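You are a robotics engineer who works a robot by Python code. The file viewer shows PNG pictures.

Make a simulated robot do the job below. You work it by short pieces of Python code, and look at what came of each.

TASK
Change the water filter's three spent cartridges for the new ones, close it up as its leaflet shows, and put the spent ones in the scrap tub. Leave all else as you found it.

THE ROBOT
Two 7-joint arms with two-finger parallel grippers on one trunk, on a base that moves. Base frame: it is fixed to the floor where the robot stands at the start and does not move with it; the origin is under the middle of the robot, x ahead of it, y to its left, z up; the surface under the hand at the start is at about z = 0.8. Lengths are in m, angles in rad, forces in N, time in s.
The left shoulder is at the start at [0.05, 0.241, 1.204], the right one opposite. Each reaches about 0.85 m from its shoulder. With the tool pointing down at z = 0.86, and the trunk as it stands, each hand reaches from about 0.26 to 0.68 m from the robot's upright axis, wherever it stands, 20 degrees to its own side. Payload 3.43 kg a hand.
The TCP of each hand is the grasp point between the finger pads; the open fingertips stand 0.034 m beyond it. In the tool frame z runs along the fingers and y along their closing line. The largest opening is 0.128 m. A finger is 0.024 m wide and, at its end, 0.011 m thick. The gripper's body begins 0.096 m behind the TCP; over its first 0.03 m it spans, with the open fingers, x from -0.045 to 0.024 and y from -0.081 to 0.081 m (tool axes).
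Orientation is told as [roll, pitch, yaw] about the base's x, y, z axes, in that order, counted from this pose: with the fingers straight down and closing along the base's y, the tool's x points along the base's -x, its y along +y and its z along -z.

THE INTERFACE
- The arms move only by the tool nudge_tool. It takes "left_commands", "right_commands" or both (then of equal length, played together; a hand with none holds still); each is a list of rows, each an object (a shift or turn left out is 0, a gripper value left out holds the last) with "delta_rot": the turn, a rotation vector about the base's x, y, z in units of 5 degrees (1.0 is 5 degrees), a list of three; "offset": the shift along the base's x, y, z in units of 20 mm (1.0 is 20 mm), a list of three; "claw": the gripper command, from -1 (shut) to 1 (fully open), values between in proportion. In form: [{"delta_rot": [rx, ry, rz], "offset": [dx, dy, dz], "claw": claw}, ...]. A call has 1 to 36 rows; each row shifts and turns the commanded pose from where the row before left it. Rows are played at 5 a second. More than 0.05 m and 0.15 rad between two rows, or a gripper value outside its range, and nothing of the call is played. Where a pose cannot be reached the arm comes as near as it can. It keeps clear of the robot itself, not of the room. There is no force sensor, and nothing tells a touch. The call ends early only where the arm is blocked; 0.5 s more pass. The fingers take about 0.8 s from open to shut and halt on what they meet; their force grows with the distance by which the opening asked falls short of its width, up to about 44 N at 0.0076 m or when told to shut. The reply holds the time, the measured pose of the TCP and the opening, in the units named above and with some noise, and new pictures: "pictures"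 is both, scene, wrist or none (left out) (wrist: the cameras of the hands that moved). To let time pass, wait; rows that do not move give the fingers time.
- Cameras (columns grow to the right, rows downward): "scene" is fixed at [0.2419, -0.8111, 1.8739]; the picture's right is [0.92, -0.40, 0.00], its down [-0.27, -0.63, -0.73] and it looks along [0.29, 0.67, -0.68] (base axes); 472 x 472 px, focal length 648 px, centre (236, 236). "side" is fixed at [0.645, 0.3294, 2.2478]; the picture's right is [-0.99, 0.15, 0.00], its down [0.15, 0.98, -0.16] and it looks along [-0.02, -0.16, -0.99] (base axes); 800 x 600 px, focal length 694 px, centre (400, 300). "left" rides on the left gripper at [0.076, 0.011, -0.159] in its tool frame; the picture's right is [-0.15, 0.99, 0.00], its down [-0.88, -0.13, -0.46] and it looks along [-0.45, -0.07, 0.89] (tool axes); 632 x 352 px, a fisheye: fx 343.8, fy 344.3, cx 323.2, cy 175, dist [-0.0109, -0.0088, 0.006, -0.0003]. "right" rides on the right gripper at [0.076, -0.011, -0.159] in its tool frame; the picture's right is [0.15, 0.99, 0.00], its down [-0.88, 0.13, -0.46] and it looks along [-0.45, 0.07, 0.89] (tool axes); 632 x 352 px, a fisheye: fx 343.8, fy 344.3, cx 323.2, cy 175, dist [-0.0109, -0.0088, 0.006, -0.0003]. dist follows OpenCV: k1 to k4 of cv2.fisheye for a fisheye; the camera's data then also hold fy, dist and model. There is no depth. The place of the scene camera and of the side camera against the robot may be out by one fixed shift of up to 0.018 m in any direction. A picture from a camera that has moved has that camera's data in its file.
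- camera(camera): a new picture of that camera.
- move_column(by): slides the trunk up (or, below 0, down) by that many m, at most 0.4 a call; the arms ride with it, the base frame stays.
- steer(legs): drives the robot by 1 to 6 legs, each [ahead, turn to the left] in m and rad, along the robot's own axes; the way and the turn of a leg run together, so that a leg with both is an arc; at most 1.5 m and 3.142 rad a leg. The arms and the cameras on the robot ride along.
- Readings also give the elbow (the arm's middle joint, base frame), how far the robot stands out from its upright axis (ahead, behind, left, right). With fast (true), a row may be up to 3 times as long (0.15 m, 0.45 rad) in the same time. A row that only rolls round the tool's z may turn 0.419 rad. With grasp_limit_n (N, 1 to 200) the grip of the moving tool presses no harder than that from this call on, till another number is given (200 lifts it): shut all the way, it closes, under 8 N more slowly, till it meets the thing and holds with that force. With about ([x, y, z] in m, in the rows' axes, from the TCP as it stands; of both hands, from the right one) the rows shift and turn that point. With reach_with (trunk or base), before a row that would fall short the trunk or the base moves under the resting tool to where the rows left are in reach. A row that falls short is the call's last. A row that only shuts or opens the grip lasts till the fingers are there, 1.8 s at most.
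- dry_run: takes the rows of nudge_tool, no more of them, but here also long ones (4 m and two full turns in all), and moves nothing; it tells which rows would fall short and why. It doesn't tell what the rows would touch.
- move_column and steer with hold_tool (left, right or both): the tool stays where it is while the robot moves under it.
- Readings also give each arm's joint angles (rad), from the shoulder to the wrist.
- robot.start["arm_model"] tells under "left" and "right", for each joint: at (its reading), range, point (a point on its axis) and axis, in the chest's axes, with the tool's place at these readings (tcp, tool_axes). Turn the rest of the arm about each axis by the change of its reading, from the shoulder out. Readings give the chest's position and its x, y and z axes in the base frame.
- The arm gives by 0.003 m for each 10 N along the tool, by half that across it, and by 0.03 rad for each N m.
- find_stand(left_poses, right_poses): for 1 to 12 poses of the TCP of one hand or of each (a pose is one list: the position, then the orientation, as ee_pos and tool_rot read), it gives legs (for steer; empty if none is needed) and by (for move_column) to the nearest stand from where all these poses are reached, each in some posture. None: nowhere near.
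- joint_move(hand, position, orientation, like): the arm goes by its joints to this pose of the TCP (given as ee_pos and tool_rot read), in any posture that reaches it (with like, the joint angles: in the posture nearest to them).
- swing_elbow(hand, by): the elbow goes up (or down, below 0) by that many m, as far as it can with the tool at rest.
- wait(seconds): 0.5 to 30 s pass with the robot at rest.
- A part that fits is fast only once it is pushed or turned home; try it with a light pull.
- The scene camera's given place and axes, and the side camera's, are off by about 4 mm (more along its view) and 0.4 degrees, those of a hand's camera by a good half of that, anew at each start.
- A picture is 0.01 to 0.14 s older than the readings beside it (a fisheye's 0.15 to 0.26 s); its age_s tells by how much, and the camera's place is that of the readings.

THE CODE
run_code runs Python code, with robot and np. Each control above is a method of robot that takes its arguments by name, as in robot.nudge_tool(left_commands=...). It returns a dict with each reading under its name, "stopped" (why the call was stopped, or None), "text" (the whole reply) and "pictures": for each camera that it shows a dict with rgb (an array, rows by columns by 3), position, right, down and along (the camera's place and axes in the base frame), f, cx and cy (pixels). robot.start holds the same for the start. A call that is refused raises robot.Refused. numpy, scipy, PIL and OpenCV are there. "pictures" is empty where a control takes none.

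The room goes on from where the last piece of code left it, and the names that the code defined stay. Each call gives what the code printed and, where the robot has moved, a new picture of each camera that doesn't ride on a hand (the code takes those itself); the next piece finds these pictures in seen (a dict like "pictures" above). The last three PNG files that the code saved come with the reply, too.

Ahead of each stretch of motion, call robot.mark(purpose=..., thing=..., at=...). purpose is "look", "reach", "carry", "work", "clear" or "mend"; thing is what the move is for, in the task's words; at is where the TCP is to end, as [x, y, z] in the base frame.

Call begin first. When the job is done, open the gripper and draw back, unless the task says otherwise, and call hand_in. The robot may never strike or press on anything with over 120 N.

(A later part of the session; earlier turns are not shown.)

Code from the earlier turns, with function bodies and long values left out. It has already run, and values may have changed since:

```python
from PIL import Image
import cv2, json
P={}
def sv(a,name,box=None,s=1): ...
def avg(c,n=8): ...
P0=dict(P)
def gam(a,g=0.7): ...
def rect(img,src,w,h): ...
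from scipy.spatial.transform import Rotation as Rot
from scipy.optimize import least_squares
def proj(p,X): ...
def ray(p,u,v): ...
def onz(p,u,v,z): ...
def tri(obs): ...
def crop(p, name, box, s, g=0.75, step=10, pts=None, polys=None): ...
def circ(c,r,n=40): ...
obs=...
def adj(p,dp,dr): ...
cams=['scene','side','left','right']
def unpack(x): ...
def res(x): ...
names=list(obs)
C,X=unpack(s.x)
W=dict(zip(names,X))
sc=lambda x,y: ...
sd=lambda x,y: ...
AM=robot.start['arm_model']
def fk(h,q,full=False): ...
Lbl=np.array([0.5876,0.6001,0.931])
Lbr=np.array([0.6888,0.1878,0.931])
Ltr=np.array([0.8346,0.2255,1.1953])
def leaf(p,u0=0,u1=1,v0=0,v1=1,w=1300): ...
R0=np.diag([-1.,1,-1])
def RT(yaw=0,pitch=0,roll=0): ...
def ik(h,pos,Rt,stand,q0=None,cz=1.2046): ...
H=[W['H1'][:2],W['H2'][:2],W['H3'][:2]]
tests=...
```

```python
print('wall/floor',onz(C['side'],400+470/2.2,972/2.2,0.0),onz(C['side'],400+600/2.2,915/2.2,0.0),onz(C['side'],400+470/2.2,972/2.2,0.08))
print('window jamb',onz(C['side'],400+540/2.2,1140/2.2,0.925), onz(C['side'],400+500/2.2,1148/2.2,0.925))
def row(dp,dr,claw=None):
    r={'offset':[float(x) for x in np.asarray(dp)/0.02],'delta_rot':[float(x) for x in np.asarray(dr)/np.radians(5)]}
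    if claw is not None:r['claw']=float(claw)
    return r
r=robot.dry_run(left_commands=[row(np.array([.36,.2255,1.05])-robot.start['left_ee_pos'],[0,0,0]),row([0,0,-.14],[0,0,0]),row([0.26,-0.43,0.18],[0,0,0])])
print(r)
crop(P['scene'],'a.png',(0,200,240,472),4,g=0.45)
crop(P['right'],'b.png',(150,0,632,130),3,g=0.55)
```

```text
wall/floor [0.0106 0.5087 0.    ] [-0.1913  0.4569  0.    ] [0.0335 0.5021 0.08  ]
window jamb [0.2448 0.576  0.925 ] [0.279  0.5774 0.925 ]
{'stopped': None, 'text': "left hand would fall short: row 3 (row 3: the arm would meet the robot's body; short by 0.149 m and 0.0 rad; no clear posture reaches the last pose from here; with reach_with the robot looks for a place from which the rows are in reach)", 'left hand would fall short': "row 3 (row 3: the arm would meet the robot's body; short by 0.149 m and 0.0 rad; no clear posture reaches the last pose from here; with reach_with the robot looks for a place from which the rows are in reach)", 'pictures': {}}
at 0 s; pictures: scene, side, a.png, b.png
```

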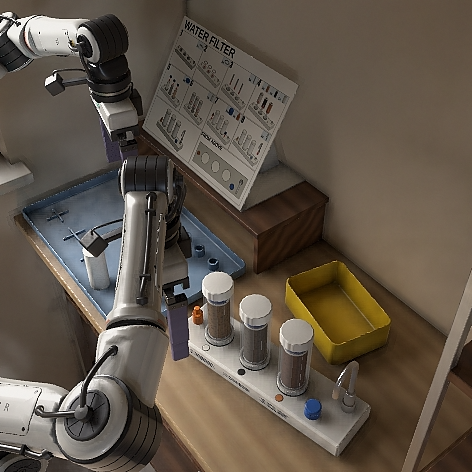

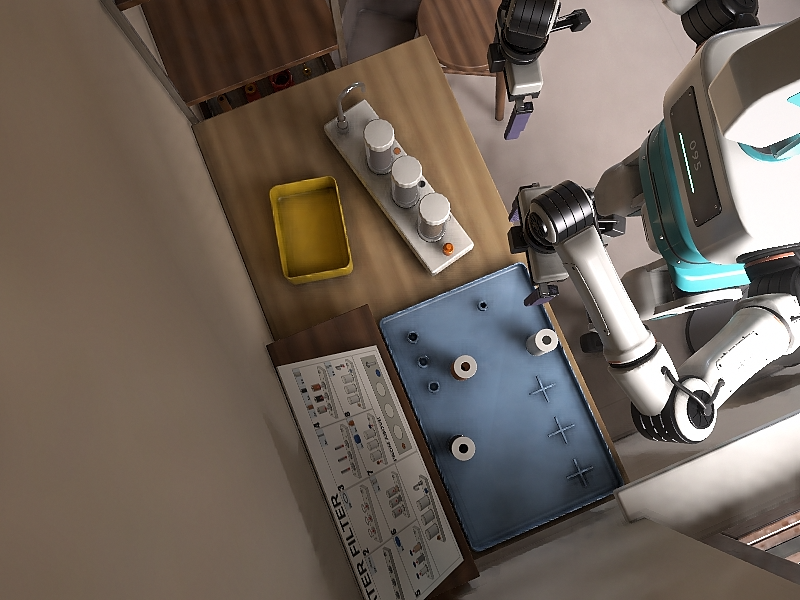

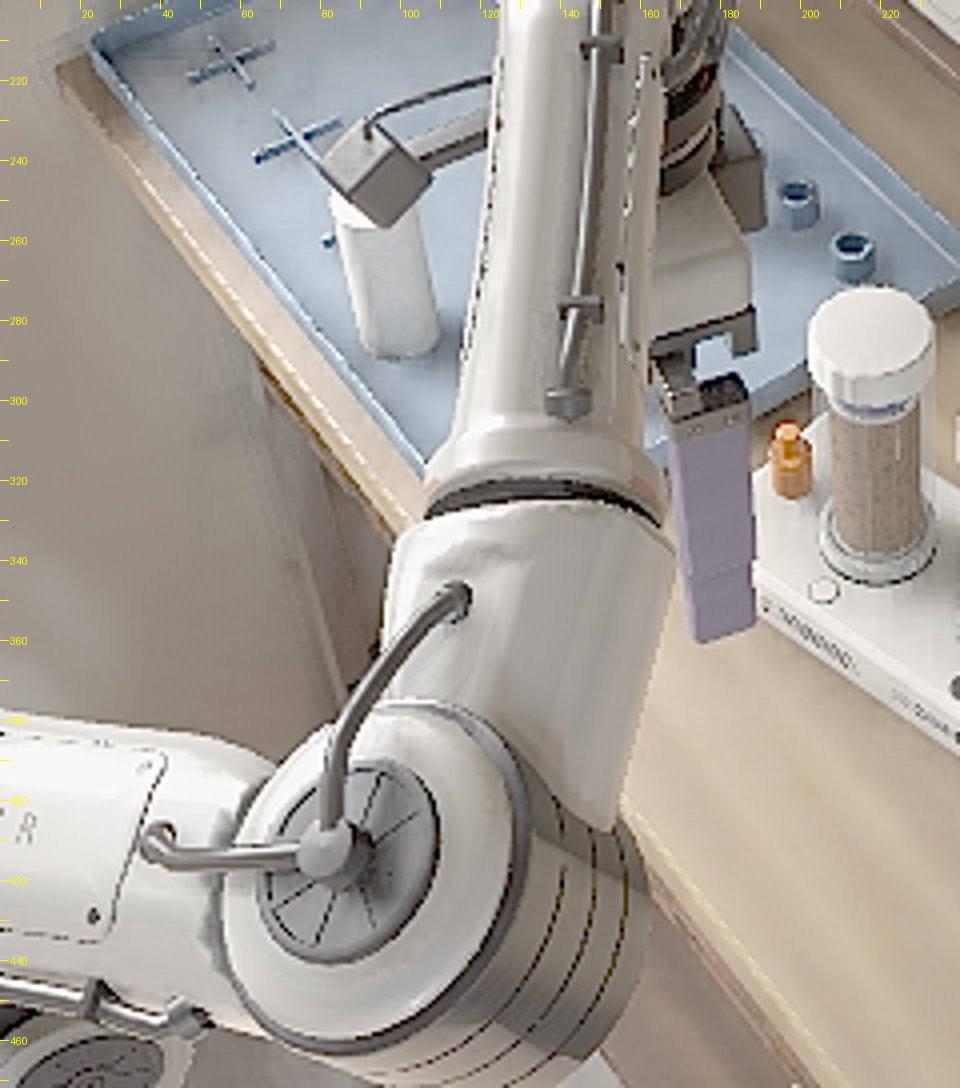

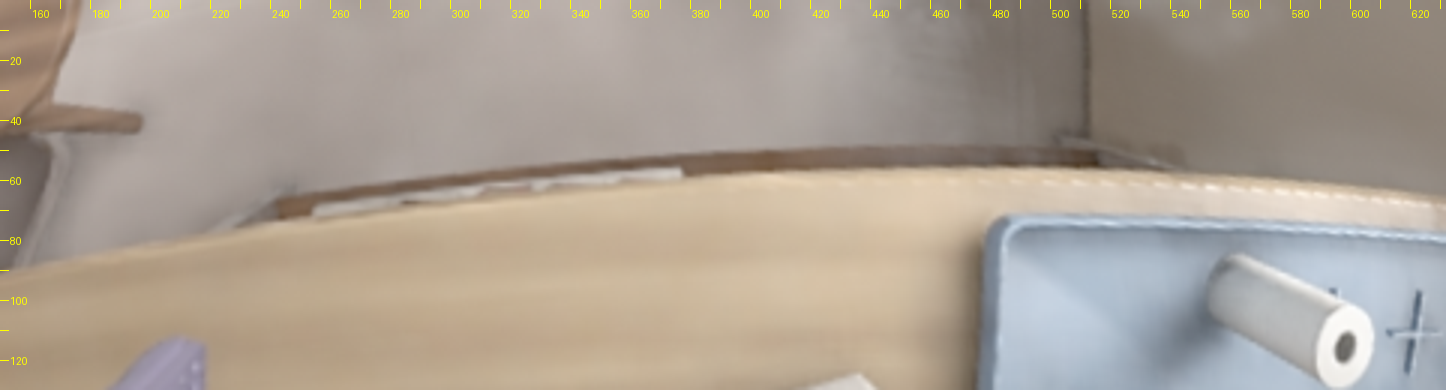

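```python
nT=np.array([.973,.229,0]);lT=np.array([-.229,.973,0])
for nm,uv in [('legL',(150+1060/3,138/3)),('legR',(150+292/3,188/3))]:
    X=onz(C['right'],*uv,0);print(nm,X,X@nT,X@lT)
for z in(.1,.15,.2,.3):
    X=onz(C['right'],400,150/3,z);print('shelf',z,X,X@nT)
st=robot.start
def emu(h,stand,poses):
    Rb=Rot.from_euler('z',stand[2]).as_matrix()
    p=np.array(st[h+'_ee_pos']);R=RT(*st[h+'_tool_rot'][::-1]);rows=[]
    for pos,Rt in poses:
        q=Rb.T@(np.array(pos)-[stand[0],stand[1],0]);Q=Rb.T@Rt
        rows.append(row(q-p,Rot.from_matrix(Q@R.T).as_rotvec()));p=q;R=Q
    return rows
def RL(yaw,tilt): # lean the fingers forward by tilt along heading yaw (degrees)
    return RT(np.radians(yaw),-np.radians(tilt))
print(RL(0,25)[:,2])
for stand in [(0.10,-0.09,0.15),(0.10,-0.09,0.0),(0.10,-0.12,0.1),(0.11,0,0.0)]:
  print(stand)
  for tilt in(0,25):
    for nm,poses in [('W',[([.36,.2255,1.0],RL(-20,tilt)),([.36,.2255,.9],RL(-20,tilt))]),('K',[([.553,.404,1.0],RL(20,tilt)),([.553,.404,.9],RL(20,tilt))]),('H3',[([*H[2],1.2],RL(-30,tilt)),([*H[2],1.08],RL(-30,tilt)),([*H[2],.95],RL(-30,tilt))])]:
        rows=emu('left',stand,poses)
        r=robot.dry_run(left_commands=rows,right_commands=[row([-0.1,-0.2,0],[0,0,0])]+[row([0,0,0],[0,0,0])]*(len(rows)-1))
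        q,e,m,el=ik('left',*poses[-1],stand)
        print('  ',tilt,nm,r['text'][:130],np.round(q,2),'elbow-wall %.3f'%(0.49-el@lT))
```

```text
legL [0.29   0.5285 0.    ] 0.4032111455568546 0.4478195822534719
legR [ 0.5435 -0.465   0.    ] 0.4223034070199472 -0.5768628956445147
shelf 0.1 [0.4043 0.0779 0.1   ] 0.4111916155503203
shelf 0.15 [0.4009 0.0664 0.15  ] 0.40526498863494853
shelf 0.2 [0.3975 0.0549 0.2   ] 0.39933836171957665
shelf 0.3 [0.3907 0.0318 0.3   ] 0.3874851078888331
[ 0.4226  0.     -0.9063]
(0.1, -0.09, 0.15)
   0 W every row is in reach [ 1.42  1.27 -1.7   2.38 -1.8   1.42 -2.52] elbow-wall 0.084
   0 K every row is in reach [ 1.48  1.   -1.66  1.3  -1.58  1.4  -2.64] elbow-wall 0.130
   0 H3 left hand would fall short: row 1, 2, 3 (row 1: the arm would meet the robot's body; short by 0.105 m and 0.227 rad; no clear post [ 1.53 -0.4  -1.57  0.71 -1.62  1.45 -2.71] elbow-wall 0.526
   25 W left hand would fall short: row 1, 2 (row 1: joint 4 at its end (1 is at the shoulder); short by 0.068 m and 0.157 rad; the last p [ 2.    1.67 -2.44  2.51 -2.1   0.95 -2.69] elbow-wall 0.055
   25 K every row is in reach [ 1.37  1.26 -1.62  1.77 -2.01  1.04 -2.29] elbow-wall 0.085
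   25 H3 every row is in reach [ 1.55 -0.2  -1.68  1.19 -1.86  1.14 -2.34] elbow-wall 0.470
(0.1, -0.09, 0.0)
   0 W left hand would fall short: row 2 (row 2: joint 4 at its end (1 is at the shoulder); short by 0.1 m and 0.0 rad; another posture o [ 1.17  1.53 -1.48  2.49 -1.83  1.4  -2.51] elbow-wall 0.084
   0 K every row is in reach [ 1.42  1.27 -1.59  1.46 -1.6   1.4  -2.6 ] elbow-wall 0.120
   0 H3 left hand would fall short: row 1, 2, 3 (row 1: the arm would meet the robot's body; short by 0.051 m and 0.105 rad; no clear post [ 1.56 -0.34 -1.64  0.62 -1.52  1.52 -2.7 ] elbow-wall 0.562
   25 W left hand would fall short: row 1, 2 (row 1: joint 4 at its end (1 is at the shoulder); short by 0.116 m and 0.192 rad; the last p [ 1.93  2.07 -2.31  2.51 -1.97  1.04 -3.  ] elbow-wall 0.078
   25 K every row is in reach [ 1.18  1.52 -1.46  1.89 -2.02  1.   -2.27] elbow-wall 0.085
   25 H3 every row is in reach [ 1.59 -0.   -1.73  1.38 -1.88  1.15 -2.19] elbow-wall 0.468
(0.1, -0.12, 0.1)
   0 W every row is in reach [ 1.3   1.45 -1.57  2.38 -1.79  1.41 -2.64] elbow-wall 0.102
   0 K every row is in reach [ 1.46  1.1  -1.63  1.27 -1.57  1.4  -2.72] elbow-wall 0.154
   0 H3 left hand would fall short: row 1, 2, 3 (row 1: the arm would meet the robot's body; short by 0.062 m and 0.14 rad; no clear postu [ 1.53 -0.4  -1.57  0.58 -1.6   1.54 -2.78] elbow-wall 0.572
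   25 W left hand would fall short: row 1, 2 (row 1: joint 4 at its end (1 is at the shoulder); short by 0.082 m and 0.157 rad; the last p [ 1.91  1.92 -2.3   2.51 -2.04  1.01 -2.91] elbow-wall 0.093
   25 K every row is in reach [ 1.31  1.37 -1.56  1.74 -1.96  1.   -2.39] elbow-wall 0.110
   25 H3 every row is in reach [ 1.58 -0.04 -1.72  1.36 -1.86  1.13 -2.27] elbow-wall 0.469
(0.11, 0, 0.0)
   0 W left hand would fall short: row 1, 2 (row 1: joint 4 at its end (1 is at the shoulder); short by 0.029 m and 0.035 rad; the last p [ 1.79  1.07 -2.15  2.51 -1.79  1.27 -2.05] elbow-wall 0.073
   0 K every row is in reach [ 1.44  1.22 -1.63  1.71 -1.64  1.4  -2.3 ] elbow-wall 0.043
   0 H3 left hand would fall short: row 1, 2, 3 (row 1: the arm would meet the robot's body; short by 0.123 m and 0.209 rad; no clear post [ 1.52 -0.4  -1.57  0.69 -1.62  1.4  -2.57] elbow-wall 0.491
   25 W left hand would fall short: row 1, 2 (row 1: joint 4 at its end (1 is at the shoulder); short by 0.104 m and 0.209 rad; the last p [ 1.95  1.41 -2.48  2.51 -2.07  0.9  -2.34] elbow-wall 0.010
   25 K every row is in reach [ 1.65  1.4  -1.98  2.1  -2.16  1.1  -1.91] elbow-wall 0.014
   25 H3 left hand would fall short: row 1, 2 (row 1: the arm would meet the robot's body; short by 0.04 m and 0.087 rad; no clear posture  [ 1.53 -0.3  -1.66  1.04 -1.9   1.19 -2.24] elbow-wall 0.466
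at 0 s; pictures: scene, side
```

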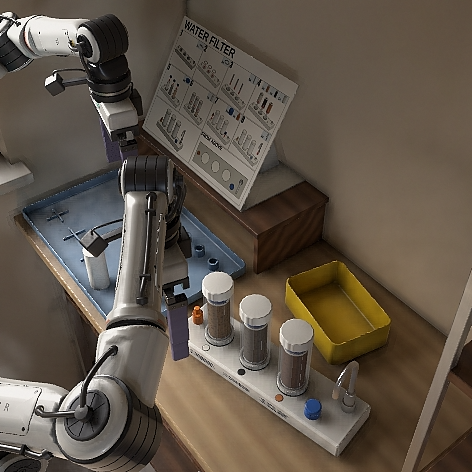

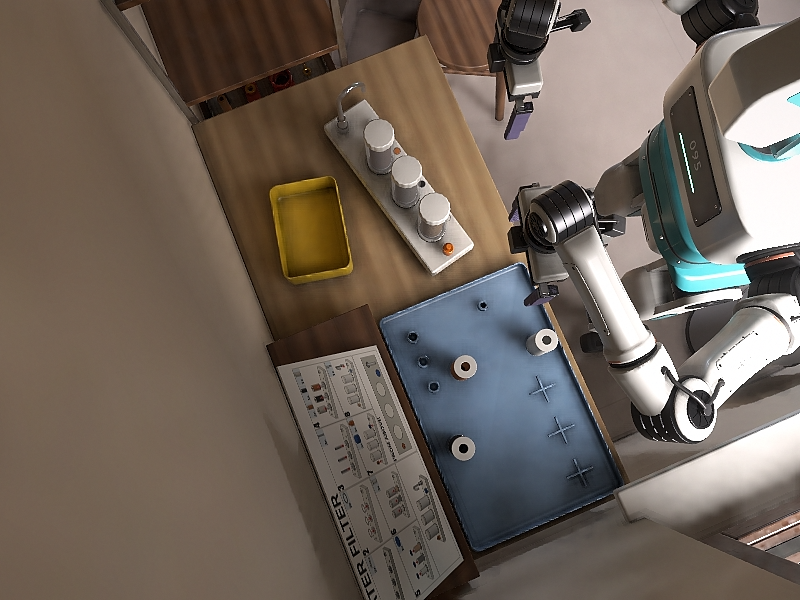

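```python
def TB(n,l,z): return np.array([n*.973-l*.229,n*.229+l*.973,z])
stand=(0.115,-0.125,0.15)
for nm,poses in [('H1',[([*H[0],1.14],RL(27,0)),([*H[0],.98],RL(27,0))]),('H3',[([*H[2],1.14],RL(27,0)),([*H[2],.98],RL(27,0))]),
  ('park',[(TB(.42,-.52,1.1),RL(27,0)),(TB(.42,-.52,.94),RL(27,0)),(TB(.41,-.34,1.1),RL(27,0)),(TB(.41,-.34,.94),RL(27,0))]),
  ('capPark',[(TB(.40,-.14,1.0),RL(27,0)),(TB(.40,-.14,.836),RL(27,0)),(TB(.40,-.26,.836),RL(27,0))]),
  ('tub',[([*H[0],1.08],RL(27,25)),([.78,-.015,1.0],RL(20,25)),([.78,-.015,.89],RL(20,25)),([.79,-.14,.89],RL(20,25))])]:
    rows=emu('right',stand,poses)
    r=robot.dry_run(right_commands=rows,left_commands=[row([0,0.2,0],[0,0,0])]+[row([0,0,0],[0,0,0])]*(len(rows)-1))
    print(nm,r['text'][:200])
for nm,poses in [('W',[([.36,.2255,1.0],RL(-10,0)),([.36,.2255,.9],RL(-10,0)),([.36,.2255,1.0],RL(-10,0)),([*H[0],1.08],RL(-10,0)),([*H[0],.95],RL(-10,0))]),
  ('K',[([.553,.404,1.0],RL(10,0)),([.553,.404,.9],RL(10,0)),([.553,.404,1.0],RL(10,0)),([*H[1],1.08],RL(-20,0)),([*H[1],.95],RL(-20,0))]),
  ('O',[([.524,.252,1.0],RL(0,20)),([.524,.252,.9],RL(0,20)),([.524,.252,1.0],RL(0,20)),([*H[2],1.08],RL(-30,20)),([*H[2],.95],RL(-30,20))])]:
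    rows=emu('left',stand,poses)
    r=robot.dry_run(left_commands=rows,right_commands=[row([-0.1,-0.25,0],[0,0,0])]+[row([0,0,0],[0,0,0])]*(len(rows)-1))
    print(nm,r['text'][:200])
# rack post
for z in (0.8,1.0,1.2,1.4): print(z,onz(C['side'],340,40,z),onz(C['scene'],440,370,z))
```

```text
H1 every row is in reach
H3 every row is in reach
park every row is in reach
capPark every row is in reach
tub every row is in reach
W right hand would fall short: row 1, 2, 3, 4, 5 (row 1: joint 1, 6 at its end (1 is at the shoulder); short by 0.021 m and 0.0 rad; another posture of the arm reaches the last pose; with reach_with the
K right hand would fall short: row 1, 2, 3, 4, 5 (row 1: joint 1, 6 at its end (1 is at the shoulder); short by 0.02 m and 0.0 rad; another posture of the arm reaches the last pose; with reach_with the 
O right hand would fall short: row 1, 2, 3, 4, 5 (row 1: joint 1, 6 at its end (1 is at the shoulder); short by 0.02 m and 0.0 rad; another posture of the arm reaches the last pose; with reach_with the 
0.8 [ 0.6738 -0.5199  0.8   ] [ 0.9227 -0.2718  0.8   ]
1.0 [ 0.6711 -0.4034  1.    ] [ 0.7972 -0.3732  1.    ]
1.2 [ 0.6684 -0.2869  1.2   ] [ 0.6718 -0.4747  1.2   ]
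1.4 [ 0.6657 -0.1705  1.4   ] [ 0.5464 -0.5761  1.4   ]
at 0 s; pictures: scene, side
```

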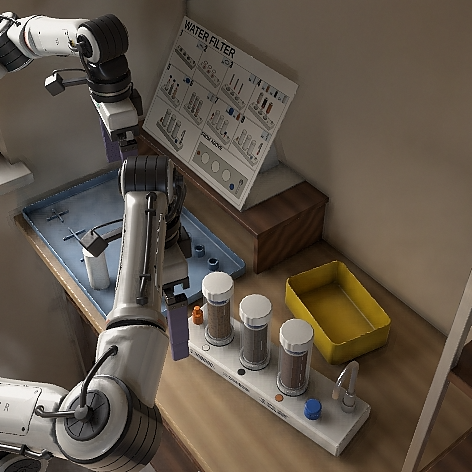

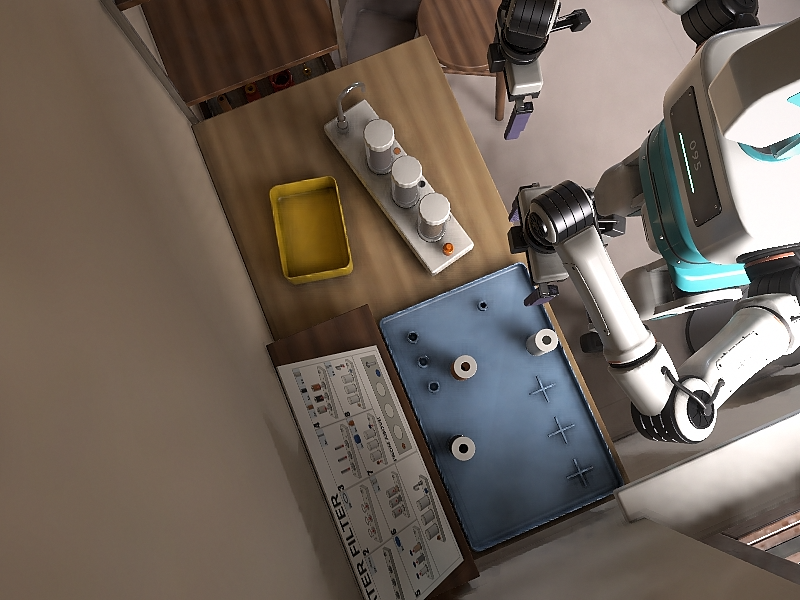

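```python
def ortho(M):
    U,_,Vt=np.linalg.svd(M);return U@Vt
def avg(c,n=6):
    ps=[robot.camera(camera=c) for i in range(n)]
    global lastcam;lastcam=ps[-1]
    ps=[r['pictures'][c] for r in ps]
    p=dict(ps[-1]);p['rgb']=np.mean([q['rgb'].astype(float) for q in ps],0);p['cam']=c
    p['position']=np.mean([q['position'] for q in ps],0)
    M=ortho(np.mean([np.c_[q['right'],q['down'],q['along']] for q in ps],0))
    p['right'],p['down'],p['along']=M.T
    p['sd']=np.r_[np.std([q['position'] for q in ps],0),np.std([q['along'] for q in ps],0)]
    return p
V={}
V['L0']=avg('left',10);V['R0']=avg('right',10)
print(lastcam.keys(),V['L0']['sd'],V['R0']['sd'],V['R0']['position'],P0['right']['position'])
robot.mark(purpose='reach',thing='water filter housings',at=[0.54,-0.25,1.139])
r=robot.steer(legs=[[0,-0.83],[0.17,0],[0,0.98]])
print(r['text'])
```

```text
dict_keys(['stopped', 'text', 'taken', 'pictures']) [0. 0. 0. 0. 0. 0.] [0. 0. 0. 0. 0. 0.] [ 0.3238 -0.1988  1.2989] [ 0.3238 -0.1988  1.2989]
time_s: 6.3
left_ee_pos: [0.5199, 0.0374, 1.1879]
left_tool_rot: [0.001, -0.001, 0.127]
left_opening: 0.128
left_joint angles: [2.012, 0.485, -1.45, 1.592, -1.157, 1.873, -1.946]
left_elbow: [0.3681, 0.2783, 1.3277]
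right_ee_pos: [0.5287, -0.2616, 1.1383]
right_tool_rot: [0.002, 0.0, 0.125]
right_opening: 0.1278
right_joint angles: [1.93, 0.777, -1.452, 1.88, 1.941, -1.836, 1.171]
right_elbow: [0.4328, -0.5299, 1.2873]
trunk travel left (down, up): [-0.375, 0.026]
robot x, y, heading: [0.1129, -0.1258, 0.126]
stands out: [0.471, 0.28, 0.431, 0.507]
chest position: [0.1097, -0.1273, 1.2045]
chest axes: [[0.9919, 0.127, 0.0], [-0.127, 0.9919, 0.0002], [0.0, -0.0003, 1.0]]
at 6 s; pictures: scene, side
```

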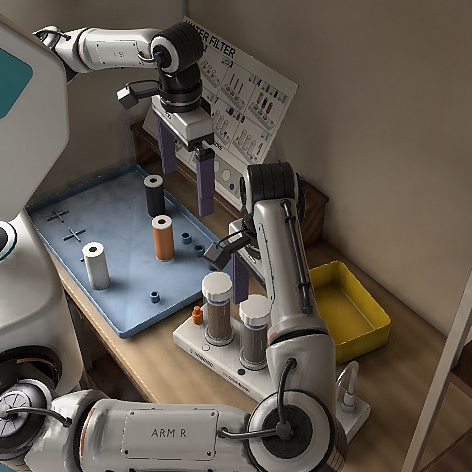

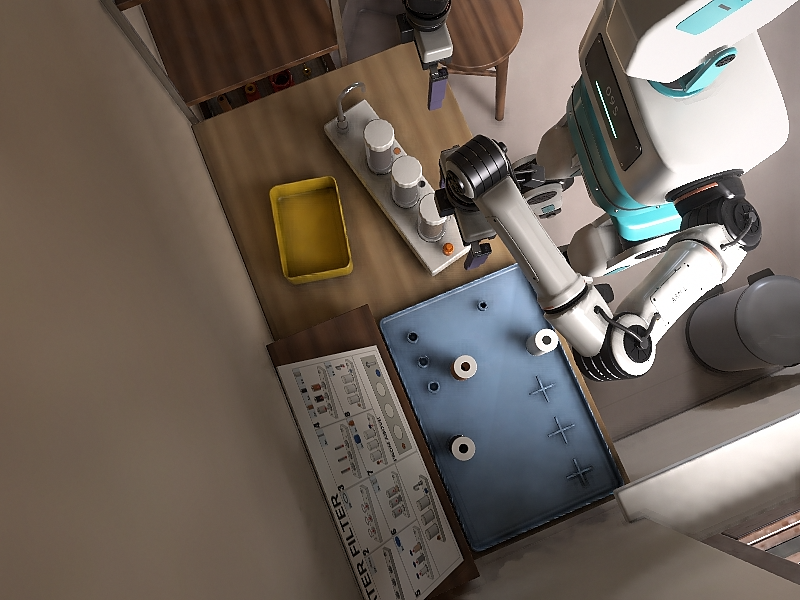

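```python
stand=(0.1097,-0.1273,0.127)
V['L1']=avg('left');V['R1']=avg('right')
print(V['L1']['sd'],V['R1']['sd'])
allp=np.array([W[n] for n in names])
crop(V['L1'],'a.png',(0,0,632,352),2.2,pts=allp,step=20)
crop(V['R1'],'b.png',(0,0,632,352),2.2,pts=allp,step=20)
a=crop(P0['side'],None,(660,260,800,400),4);b=crop(seen['side'],None,(660,260,800,400),4)
Image.fromarray(np.hstack([a,b])).save('c.png')
```

```text
[0. 0. 0. 0. 0. 0.] [0. 0. 0. 0. 0. 0.]
at 6 s; pictures: a.png, b.png, c.png
```

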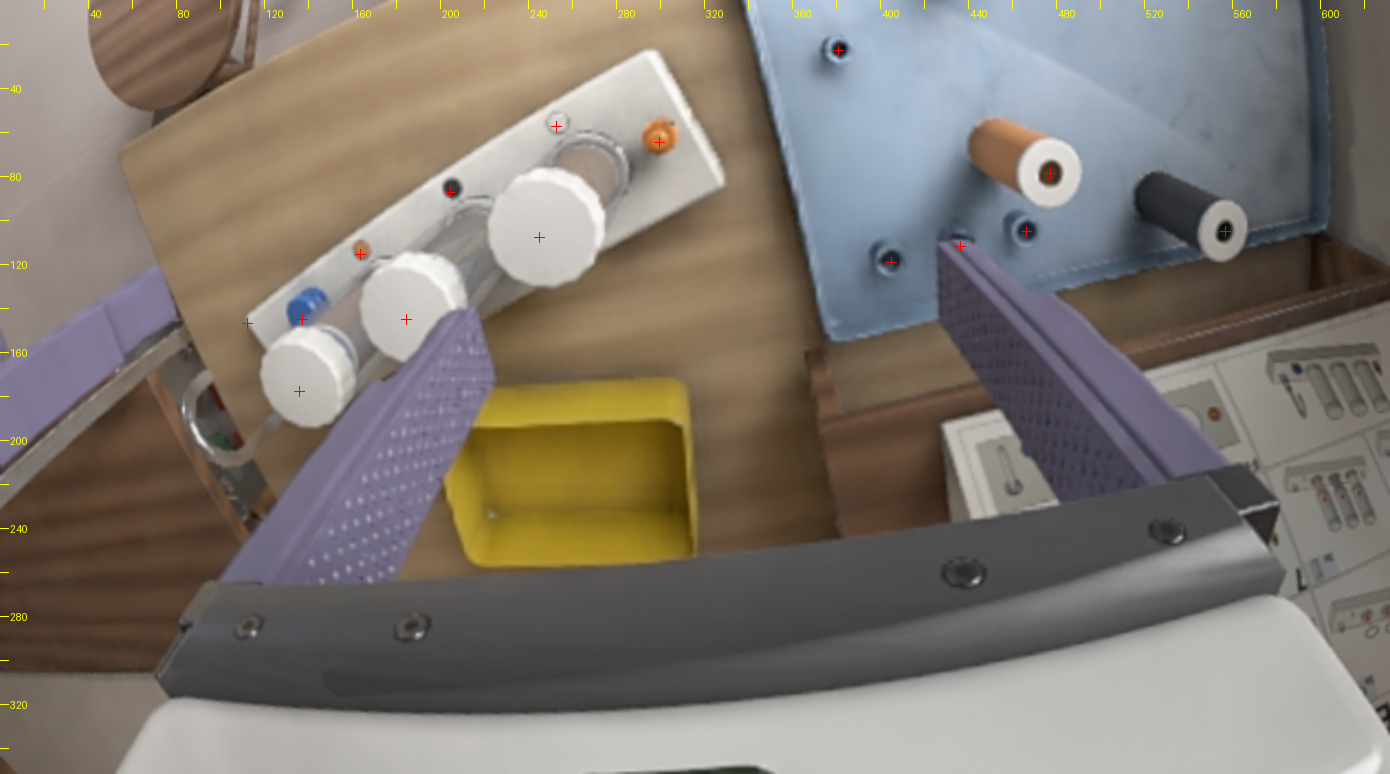

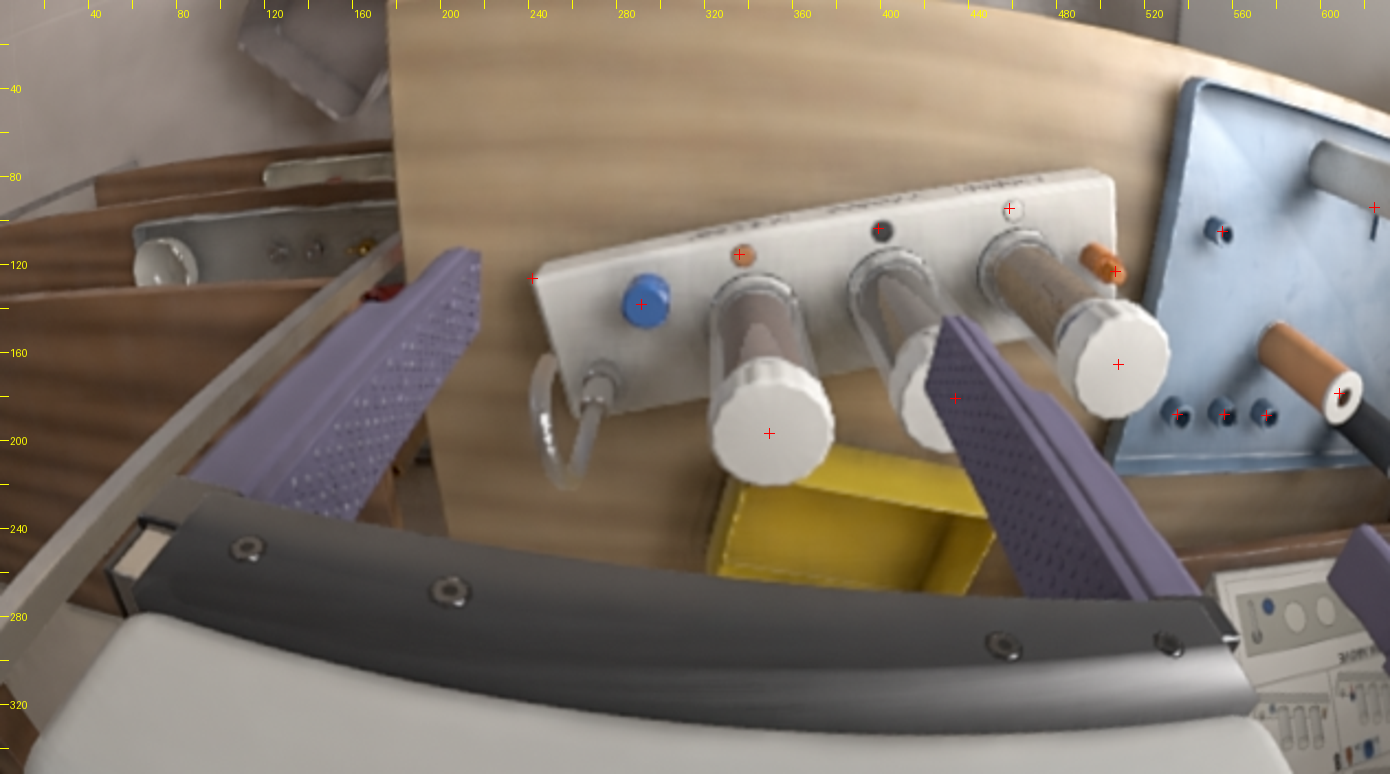

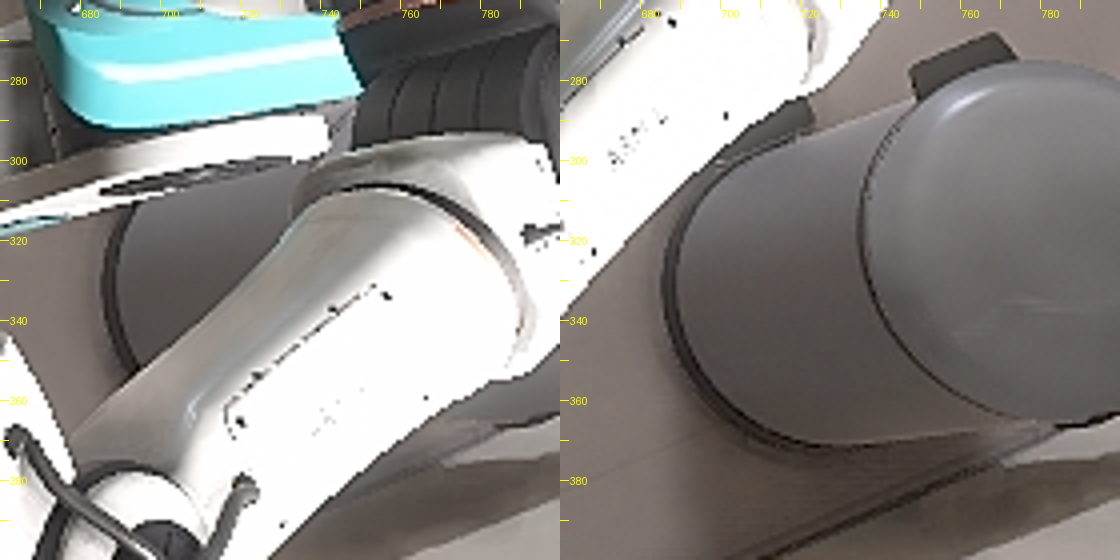

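```python
from scipy.ndimage import map_coordinates, gaussian_filter
def camM(p): return np.c_[p['right'],p['down'],p['along']]
for h,k0,k1 in[('left','L0','L1'),('right','R0','R1')]:
    for p,rd in[(V[k0],st),(V[k1],r)]:
        R=RT(*rd[h+'_tool_rot'][::-1])
        print(h,R.T@(p['position']-rd[h+'_ee_pos']),(R.T@camM(p)).T.ravel())
def samp(img,uv):
    return np.stack([map_coordinates(img[...,k],[uv[...,1]-.5,uv[...,0]-.5],order=1,mode='nearest') for k in range(3)],-1)
def edges(p,c,r,arc=(0,360),n=48,w=3.0,thr=4,sign=0):
    t=np.radians(np.linspace(arc[0],arc[1],n,endpoint=False))
    d=np.c_[np.cos(t),np.sin(t),0*t];c=np.array(c)
    uv=proj(p,c+r*d);tg=proj(p,c+r*np.c_[np.cos(t+.01),np.sin(t+.01),0*t])-uv
    nr=np.c_[tg[:,1],-tg[:,0]];nr/=np.linalg.norm(nr,axis=1)[:,None]
    nr*=np.sign(np.sum(nr*(proj(p,c+1.05*r*d)-uv),1))[:,None]
    s=np.arange(-w-.5,w+.51,.125)
    pr=samp(p['rgb'].astype(float),uv[:,None]+s[None,:,None]*nr[:,None])
    df=pr[:,8:]-pr[:,:-8];s=s[4:-4]
    g=np.linalg.norm(df,axis=2) if sign==0 else sign*df.sum(2)/1.732
    out=[]
    for i in range(n):
        j=g[i].argmax()
        if g[i,j]<thr or j==0 or j==len(s)-1 or not(1<uv[i,0]<p['rgb'].shape[1]-1 and 1<uv[i,1]<p['rgb'].shape[0]-1):continue
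        m=(np.abs(s-s[j])<=.8)*np.maximum(g[i]-.6*g[i,j],0)
        out.append(uv[i]+nr[i]*(m@s)/m.sum())
    return np.array(out)
def fitc(p,c,r,arc=(0,360),w=3.0,fixr=False,**k):
    c=np.array(c,float)
    for it,ww in enumerate([w,max(w*.6,1.5),1.5]):
        e=edges(p,c,r,arc,w=ww,**k)
        X=np.array([onz(p,u,v,c[2]) for u,v in e])
        px=np.linalg.norm(c-p['position'])/p['f']
        f=lambda x:(np.hypot(X[:,0]-x[0],X[:,1]-x[1])-(r if fixr else x[2]))/px
        s=least_squares(f,[c[0],c[1],r],loss='cauchy',f_scale=.3,x_scale=1e-3)
        c[:2]=s.x[:2]
        if not fixr:r=s.x[2]
    return c,r,np.median(np.abs(s.fun)),len(e)
V['scene']=dict(P0['scene'],cam='scene');V['side']=dict(P0['side'],cam='side');V['scene1']=avg('scene')
O={}  # (view,name)->uv
def addc(v,n,uv,r,**k):
    p=V[v];c=onz(p,*uv,W[n][2]);c,rr,e,m=fitc(p,c,r,**k);u=proj(p,c)[0];O[v,n]=u
    print(v,n,np.round(u,2),np.round(u-uv,1),'r %.4f e %.2f n %d'%(rr,e,m))
vm={'scene':'scene','side':'side','left':'L0','right':'R0'}
rad={'dotO':.007,'dotK':.007,'H1':.0278,'H2':.0278,'H3':.0278,'cW':.0225,'cO':.0225,'cK':.0225}
for n in names:
    for c,uv in obs[n].items():
        if n in rad and not(c=='left' and n[0]=='d'): addc(vm[c],n,uv,rad[n],w=2,**({'sign':-1} if n[0] in 'c' else {}))
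        elif n not in('inlet','bc1'): O[vm[c],n]=np.array(uv)
for n,uv in {'dotO':(361,250),'dotK':(452,188),'H1':(547,228),'H2':(414,306),'H3':(306,377),'cO':(1050,173),'cK':(1223,230)}.items(): addc('L1',n,np.array(uv)/2.2,rad[n],w=2)
for n,uv in {'dotO':(743,255),'dotK':(882,231),'H1':(1114,367),'H3':(772,434),'cO':(1343,397)}.items(): addc('R1',n,np.array(uv)/2.2,rad[n],w=2)
crop(V['R1'],'a.png',(180,90,480,230),4.5)
crop(V['L1'],'b.png',(180,90,480,230),4.5)
crop(V['scene1'],'c.png',(40,160,240,330),6)
```

```text
left [ 0.0759  0.0123 -0.1597] [-0.1452  0.9894 -0.0006 -0.8798 -0.1294 -0.4574 -0.4526 -0.0658  0.8893]
left [ 0.0767  0.013  -0.1597] [-0.1461  0.9893  0.0007 -0.8804 -0.1297 -0.4562 -0.4512 -0.0672  0.8899]
right [ 0.0748 -0.0125 -0.16  ] [ 0.1467  0.9892 -0.0003 -0.8815  0.1306 -0.4537 -0.4488  0.0668  0.8911]
right [ 0.0754 -0.0105 -0.1598] [ 0.1449  0.9894  0.0008 -0.8805  0.1293 -0.4561 -0.4514  0.0654  0.8899]
scene dotO [279.21 397.99] [0.  0.2] r 0.0082 e 0.16 n 45
side dotO [397.04 151.03] [0.  0.2] r 0.0083 e 0.15 n 48
R0 dotO [282.2  189.69] [0.  0.3] r 0.0080 e 0.11 n 48
scene dotK [241.43 372.07] [0.  0.2] r 0.0075 e 0.14 n 48
side dotK [421.66 183.97] [-0.3  0.2] r 0.0076 e 0.14 n 47
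R0 dotK [338.34 172.62] [0.1 0.2] r 0.0071 e 0.17 n 48
scene H1 [217.49 282.51] [-0.3 -0.2] r 0.0280 e 0.32 n 46
side H1 [435.12 207.96] [0.3 0.8] r 0.0289 e 0.20 n 42
R0 H1 [428.64 240.  ] [1.2 1. ] r 0.0279 e 0.22 n 38
scene H2 [255.58 305.91] [-0.  -0.2] r 0.0280 e 0.20 n 48
side H2 [407.05 170.45] [0.2 0.4] r 0.0288 e 0.15 n 42
scene H3 [296.82 331.22] [-0.1 -0.3] r 0.0278 e 0.23 n 45
side H3 [379.38 133.61] [0.4 0.6] r 0.0288 e 0.23 n 43
side cW [546.75 340.23] [0.2 0. ] r 0.0223 e 0.10 n 48
L0 cW [405.32  10.98] [ 0.1 -0. ] r 0.0222 e 0.11 n 34
R0 cW [598.58 115.78] [0.3 0.1] r 0.0225 e 0.14 n 48
side cO [465.56 366.72] [0.2 0.1] r 0.0223 e 0.10 n 48
R0 cO [572.48 209.78] [0.3 0.1] r 0.0235 e 0.33 n 48
side cK [463.59 448.61] [0.2 0.2] r 0.0223 e 0.13 n 48
L0 cK [521.78 135.79] [-0.2 -0. ] r 0.0232 e 0.35 n 48
R0 cK [612.42 228.47] [-0.6  0.3] r 0.0255 e 0.37 n 40
L1 dotO [164.42 113.7 ] [0.3 0.1] r 0.0080 e 0.12 n 48
L1 dotK [205.63  85.67] [0.2 0.2] r 0.0072 e 0.08 n 48
L1 H1 [248.67 103.27] [ 0.  -0.4] r 0.0295 e 0.50 n 36
L1 H2 [190.55 136.92] [ 2.4 -2.2] r 0.0271 e 0.26 n 24
L1 H3 [139.11 172.03] [0.  0.7] r 0.0290 e 0.27 n 18
L1 cO [477.58  78.71] [0.3 0.1] r 0.0224 e 0.19 n 48
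L1 cK [556.34 105.15] [0.4 0.6] r 0.0234 e 0.28 n 48
R1 dotO [338.05 116.36] [0.3 0.5] r 0.0081 e 0.18 n 48
R1 dotK [401.18 105.35] [0.3 0.4] r 0.0074 e 0.09 n 48
R1 H1 [510.64 167.92] [4.3 1.1] r 0.0284 e 0.28 n 26
R1 H3 [351.32 198.88] [0.4 1.6] r 0.0279 e 0.34 n 42
R1 cO [611.27 180.91] [0.8 0.5] r 0.0231 e 0.28 n 48
at 6 s; pictures: a.png, b.png, c.png
```

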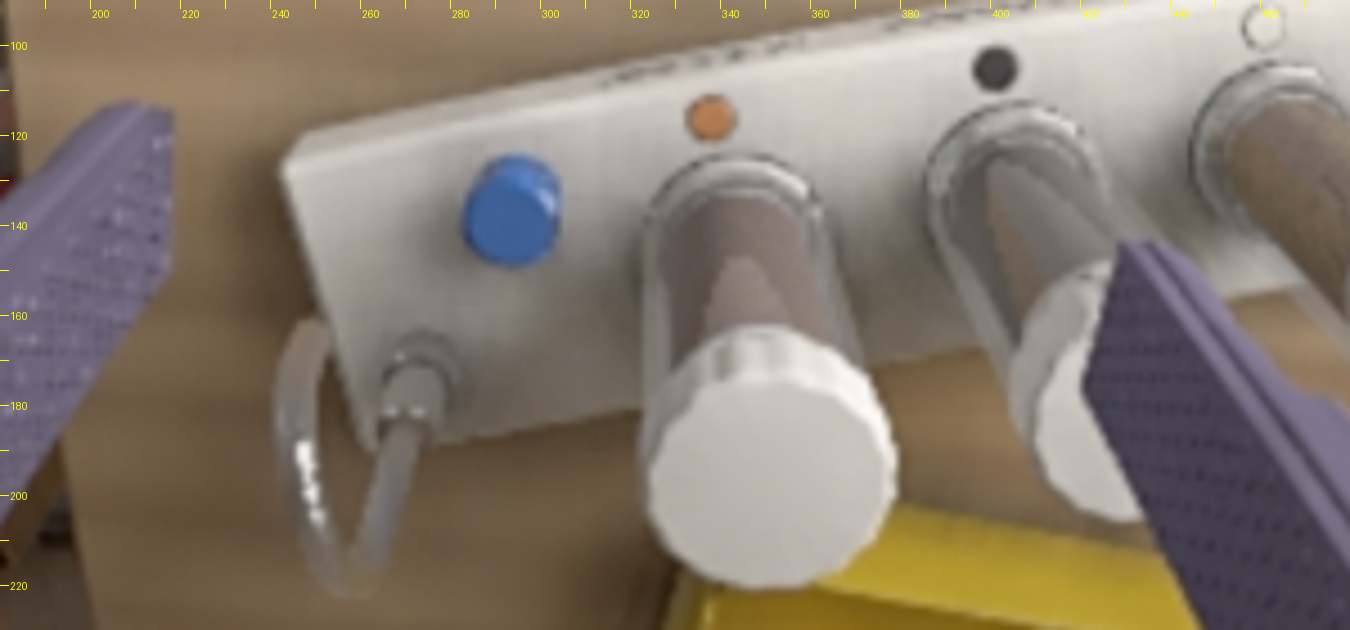

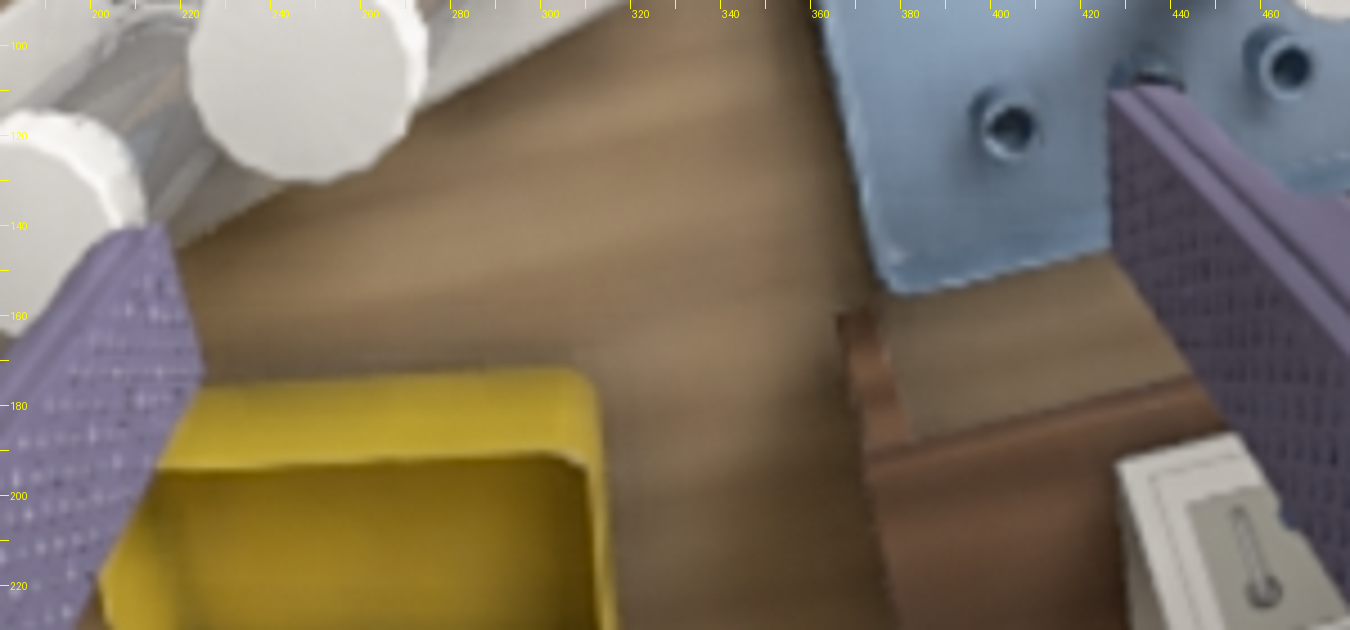

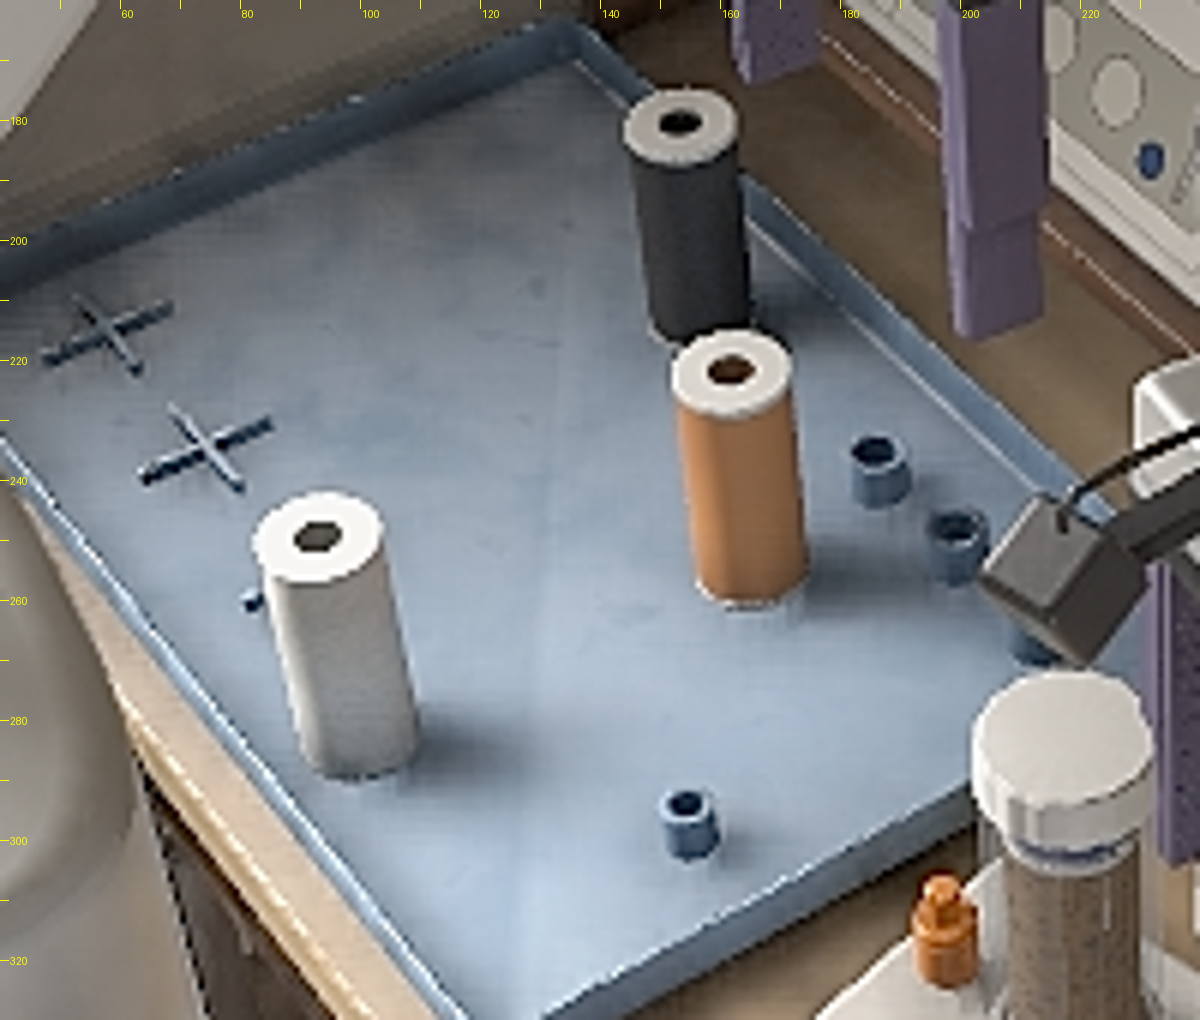

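```python
MT={}
for h,sg in[('left',1),('right',-1)]:
    M=ortho(np.array([[-0.1457*sg,0.9893,0],[-0.8805,-0.1297*sg,-0.456],[-0.451,-0.0664*sg,0.890]]).T)
    MT[h]=(np.array([0.0757,0.01115*sg,-0.1593]),M)
def toolpose(p):
    t,M=MT[p['cam']];R=camM(p)@M.T;return p['position']-R@t,R
for k in [('L1','H1'),('L1','H2'),('L1','H3'),('R1','H1'),('R1','H3'),('R0','H1'),('side','H1'),('side','H2'),('side','H3')]:O.pop(k)
O['R1','H3']=np.array([180+770/4.5,90+485/4.5]);O['R0','H1']=np.array([427.4,239]);O['R1','H1']=np.array([1114,370])/2.2
O['side','H1']=np.array([434.9,207.3]);O['side','H2']=np.array([406.8,170]);O['side','H3']=np.array([379.1,133.1])
O['R1','dotW']=np.array([180+1263/4.5,90+27/4.5]);O['L1','dotW']=np.array([557,122])/2.2
O['L1','S1']=np.array([180+1012/4.5,90+129/4.5]);O['L1','S3']=np.array([180+1289/4.5,90+66/4.5])
for n,(x,y) in {'cK':(680,122),'cO':(731,370),'cW':(318,537),'S0':(686,803),'S3':(876,449),'S2':(955,526)}.items():O['scene',n]=np.array([40+x/6,160+y/6])
# bore centres are cleaner than the rims on the dark cartridges
for v,n in [('R0','cO'),('R0','cK'),('L0','cK')]: O[v,n]=np.array(obs[n]['left' if v=='L0' else 'right'])
O['L1','cK']=np.array([1225,231])/2.2;O['R1','cO']=np.array([1344,397])/2.2
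FT={'right':[((.012,-.064,.034),(218.7,114.4)),((-.012,-.064,.034),(218,149.6)),((.012,.064,.034),(429.3,144)),((-.012,.064,.034),(420.7,176.2))],
    'left':[((.012,-.064,.034),(216.2,140.2)),((-.012,-.064,.034),(225.6,171.8)),((.012,.064,.034),(426.2,110.2)),((-.012,.064,.034),(426.9,145.1))]}
CAL={c:np.zeros(6) for c in cams}
def cal(p,K=None):
    K=K or CAL;c=p['cam'];k=K[c]
    if c in('scene','side'):return adj(p,k[:3],k[3:])
    pos,R=toolpose(p);return adj(p,R@k[:3],R@k[3:])
def toolcam(h,K=None):
    t,M=MT[h];p=dict(V['R0' if h=='right' else 'L0']);p['position']=t;p['right'],p['down'],p['along']=M.T
    k=(K or CAL)[h];return adj(p,k[:3],k[3:])
def bundle(sp=0.0005,sr=0.0007,verbose=True):
    global CAL,VC
    ns=sorted({n for v,n in O if sum(1 for a,b in O if b==n)>1});vs=sorted({v for v,n in O if V[v]['cam'] in('left','right')})
    def un(x):
        K={c:x[3+6*i:9+6*i]+(np.r_[x[:3],0,0,0] if i<2 else 0) for i,c in enumerate(cams)}
        D={v:cal(V[v],K) for v in('scene','side')}
        for i,v in enumerate(vs):
            e=x[27+6*i:33+6*i];D[v]=adj(cal(V[v],K),e[:3],e[3:])
        return K,D,dict(zip(ns,x[27+6*len(vs):].reshape(-1,3)))
    def f(x):
        K,D,X=un(x);r=list(x[:3]/.01)
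        for i,c in enumerate(cams):
            s=1 if i<2 else .55;r+=list(x[3+6*i:6+6*i]/(.003*s));r+=list(x[6+6*i:9+6*i]/(.006*s))
        for i in range(len(vs)):r+=list(x[27+6*i:30+6*i]/sp)+list(x[30+6*i:33+6*i]/sr)
        for (v,n),uv in O.items():
            if n in X:r+=list((proj(D[v],X[n])[0]-uv)/(0.5 if n[0] in 'HXSk' else 0.25))
        for h in FT:
            tc=toolcam(h,K)
            for Xt,uv in FT[h]:r+=list((proj(tc,Xt)[0]-uv)/1.0)
        return np.array(r)
    s=least_squares(f,np.r_[np.zeros(27+6*len(vs)),np.array([W[n] for n in ns]).ravel()],loss='soft_l1',x_scale=1e-3)
    CAL,VC,X=un(s.x);W.update(X)
    print('cost',s.cost,CAL)
    for i,v in enumerate(vs):print(v,s.x[27+6*i:33+6*i])
    if verbose:
        for n in ns:print(n,W[n],' '.join('%s%s'%(v,np.round(proj(VC[v],W[n])[0]-uv,1)) for (v,m),uv in O.items() if m==n))
        for h in FT:print(h,[np.round(proj(toolcam(h),Xt)[0]-uv,1) for Xt,uv in FT[h]])
bundle()
```

```text
cost 27.826059579821262 {'scene': array([ 0.0125, -0.0034, -0.0061,  0.004 ,  0.0049,  0.0026]), 'side': array([ 0.0141, -0.0029, -0.0033, -0.0037, -0.0022, -0.0003]), 'left': array([-0.0008,  0.    ,  0.0012, -0.001 , -0.    , -0.0034]), 'right': array([0.0005, 0.001 , 0.0032, 0.0045, 0.0031, 0.0032])}
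L0 [-0.0003  0.     -0.0001  0.0005  0.0003 -0.0001]
L1 [ 0.0003 -0.0002  0.0002 -0.0005 -0.0004  0.0002]
R0 [ 0.      0.0001 -0.0003  0.      0.0002 -0.0006]
R1 [-0.      0.0001  0.0002 -0.0001 -0.0001  0.0004]
H1 [ 0.5419 -0.0452  0.9888] scene[0.7 0.6] R0[0.  0.1] R1[ 3.  -0.4] side[-0.8 -0.1]
H2 [ 0.5817 -0.1246  0.9905] scene[-0.  0.] side[-0.1 -0. ]
H3 [ 0.6226 -0.2055  0.9899] scene[-0.1  0.5] R1[0.1 0.3] side[ 0.1 -0. ]
S0 [0.4581 0.1281 0.82  ] side[0.1 0. ] L0[-0.   0.2] R0[ 0.1 -0. ] scene[-0.   0.1]
S1 [0.6134 0.172  0.8174] side[-0.2  0.1] scene[-0.  -0.2] L0[-0.1 -0.1] L1[-0.  -0.1]
S2 [0.5992 0.2258 0.8186] side[ 0.2 -0. ] scene[0.  0.2] L0[0.2 0.3] R0[-0.  -0.1]
S3 [0.5858 0.2789 0.8193] side[ 0.1 -0.1] R0[-0.1  0. ] L1[0.2 0.1] scene[0.  0.2]
X1 [0.3655 0.3167 0.8029] side[-0.3 -0.1] L0[ 0.1 -0.2]
X2 [0.343  0.4046 0.8045] side[0.2 0. ] scene[ 0. -0.] R0[-0.1  0.1]
X3 [0.3208 0.4921 0.8061] side[0.1 0. ] scene[0.1 0. ]
cK [0.553  0.4052 0.9044] side[0. 0.] L0[0.1 0.1] R0[-0.1 -0. ] L1[-0.1 -0.1] scene[-0.  -0.1]
cO [0.5241 0.2533 0.9044] side[-0. -0.] R0[-0.   0.2] L1[ 0.1 -0.1] R1[-0.1 -0.1] scene[-0.  0.]
cW [0.3604 0.2265 0.905 ] side[-0.1  0.1] L0[-0.1 -0.1] R0[-0.   0.1] scene[-0.  -0.1]
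dotK [ 0.5457 -0.1443  0.837 ] scene[ 0.  -0.1] side[0.1 0.1] R0[ 0.  -0.1] L0[0.1 0. ] L1[-0.1  0. ] R1[-0.1  0. ]
dotO [ 0.5864 -0.2247  0.8376] scene[-0.1 -0.1] side[-0.  -0.1] R0[ 0.1 -0.2] L0[ 0.2 -0.3] L1[-0.2  0. ] R1[-0.1  0.3]
dotW [ 0.5045 -0.064   0.8372] scene[0.  0.1] R0[0. 0.] L0[-0.1 -0. ] R1[ 0.1 -0.2] L1[0.1 0.4]
knob [ 0.6274 -0.2765  0.8588] scene[ 0.1 -0.1] R0[-0.  -0.1]
right [array([ 0.4, -0.8]), array([0.1, 0.9]), array([ 0.1, -1.5]), array([-1.1,  0.9])]
left [array([ 0.6, -1.9]), array([0.9, 0.9]), array([-0.5, -0.6]), array([-0.1,  1.3])]
at 6 s; pictures: none, as the robot has not moved
```

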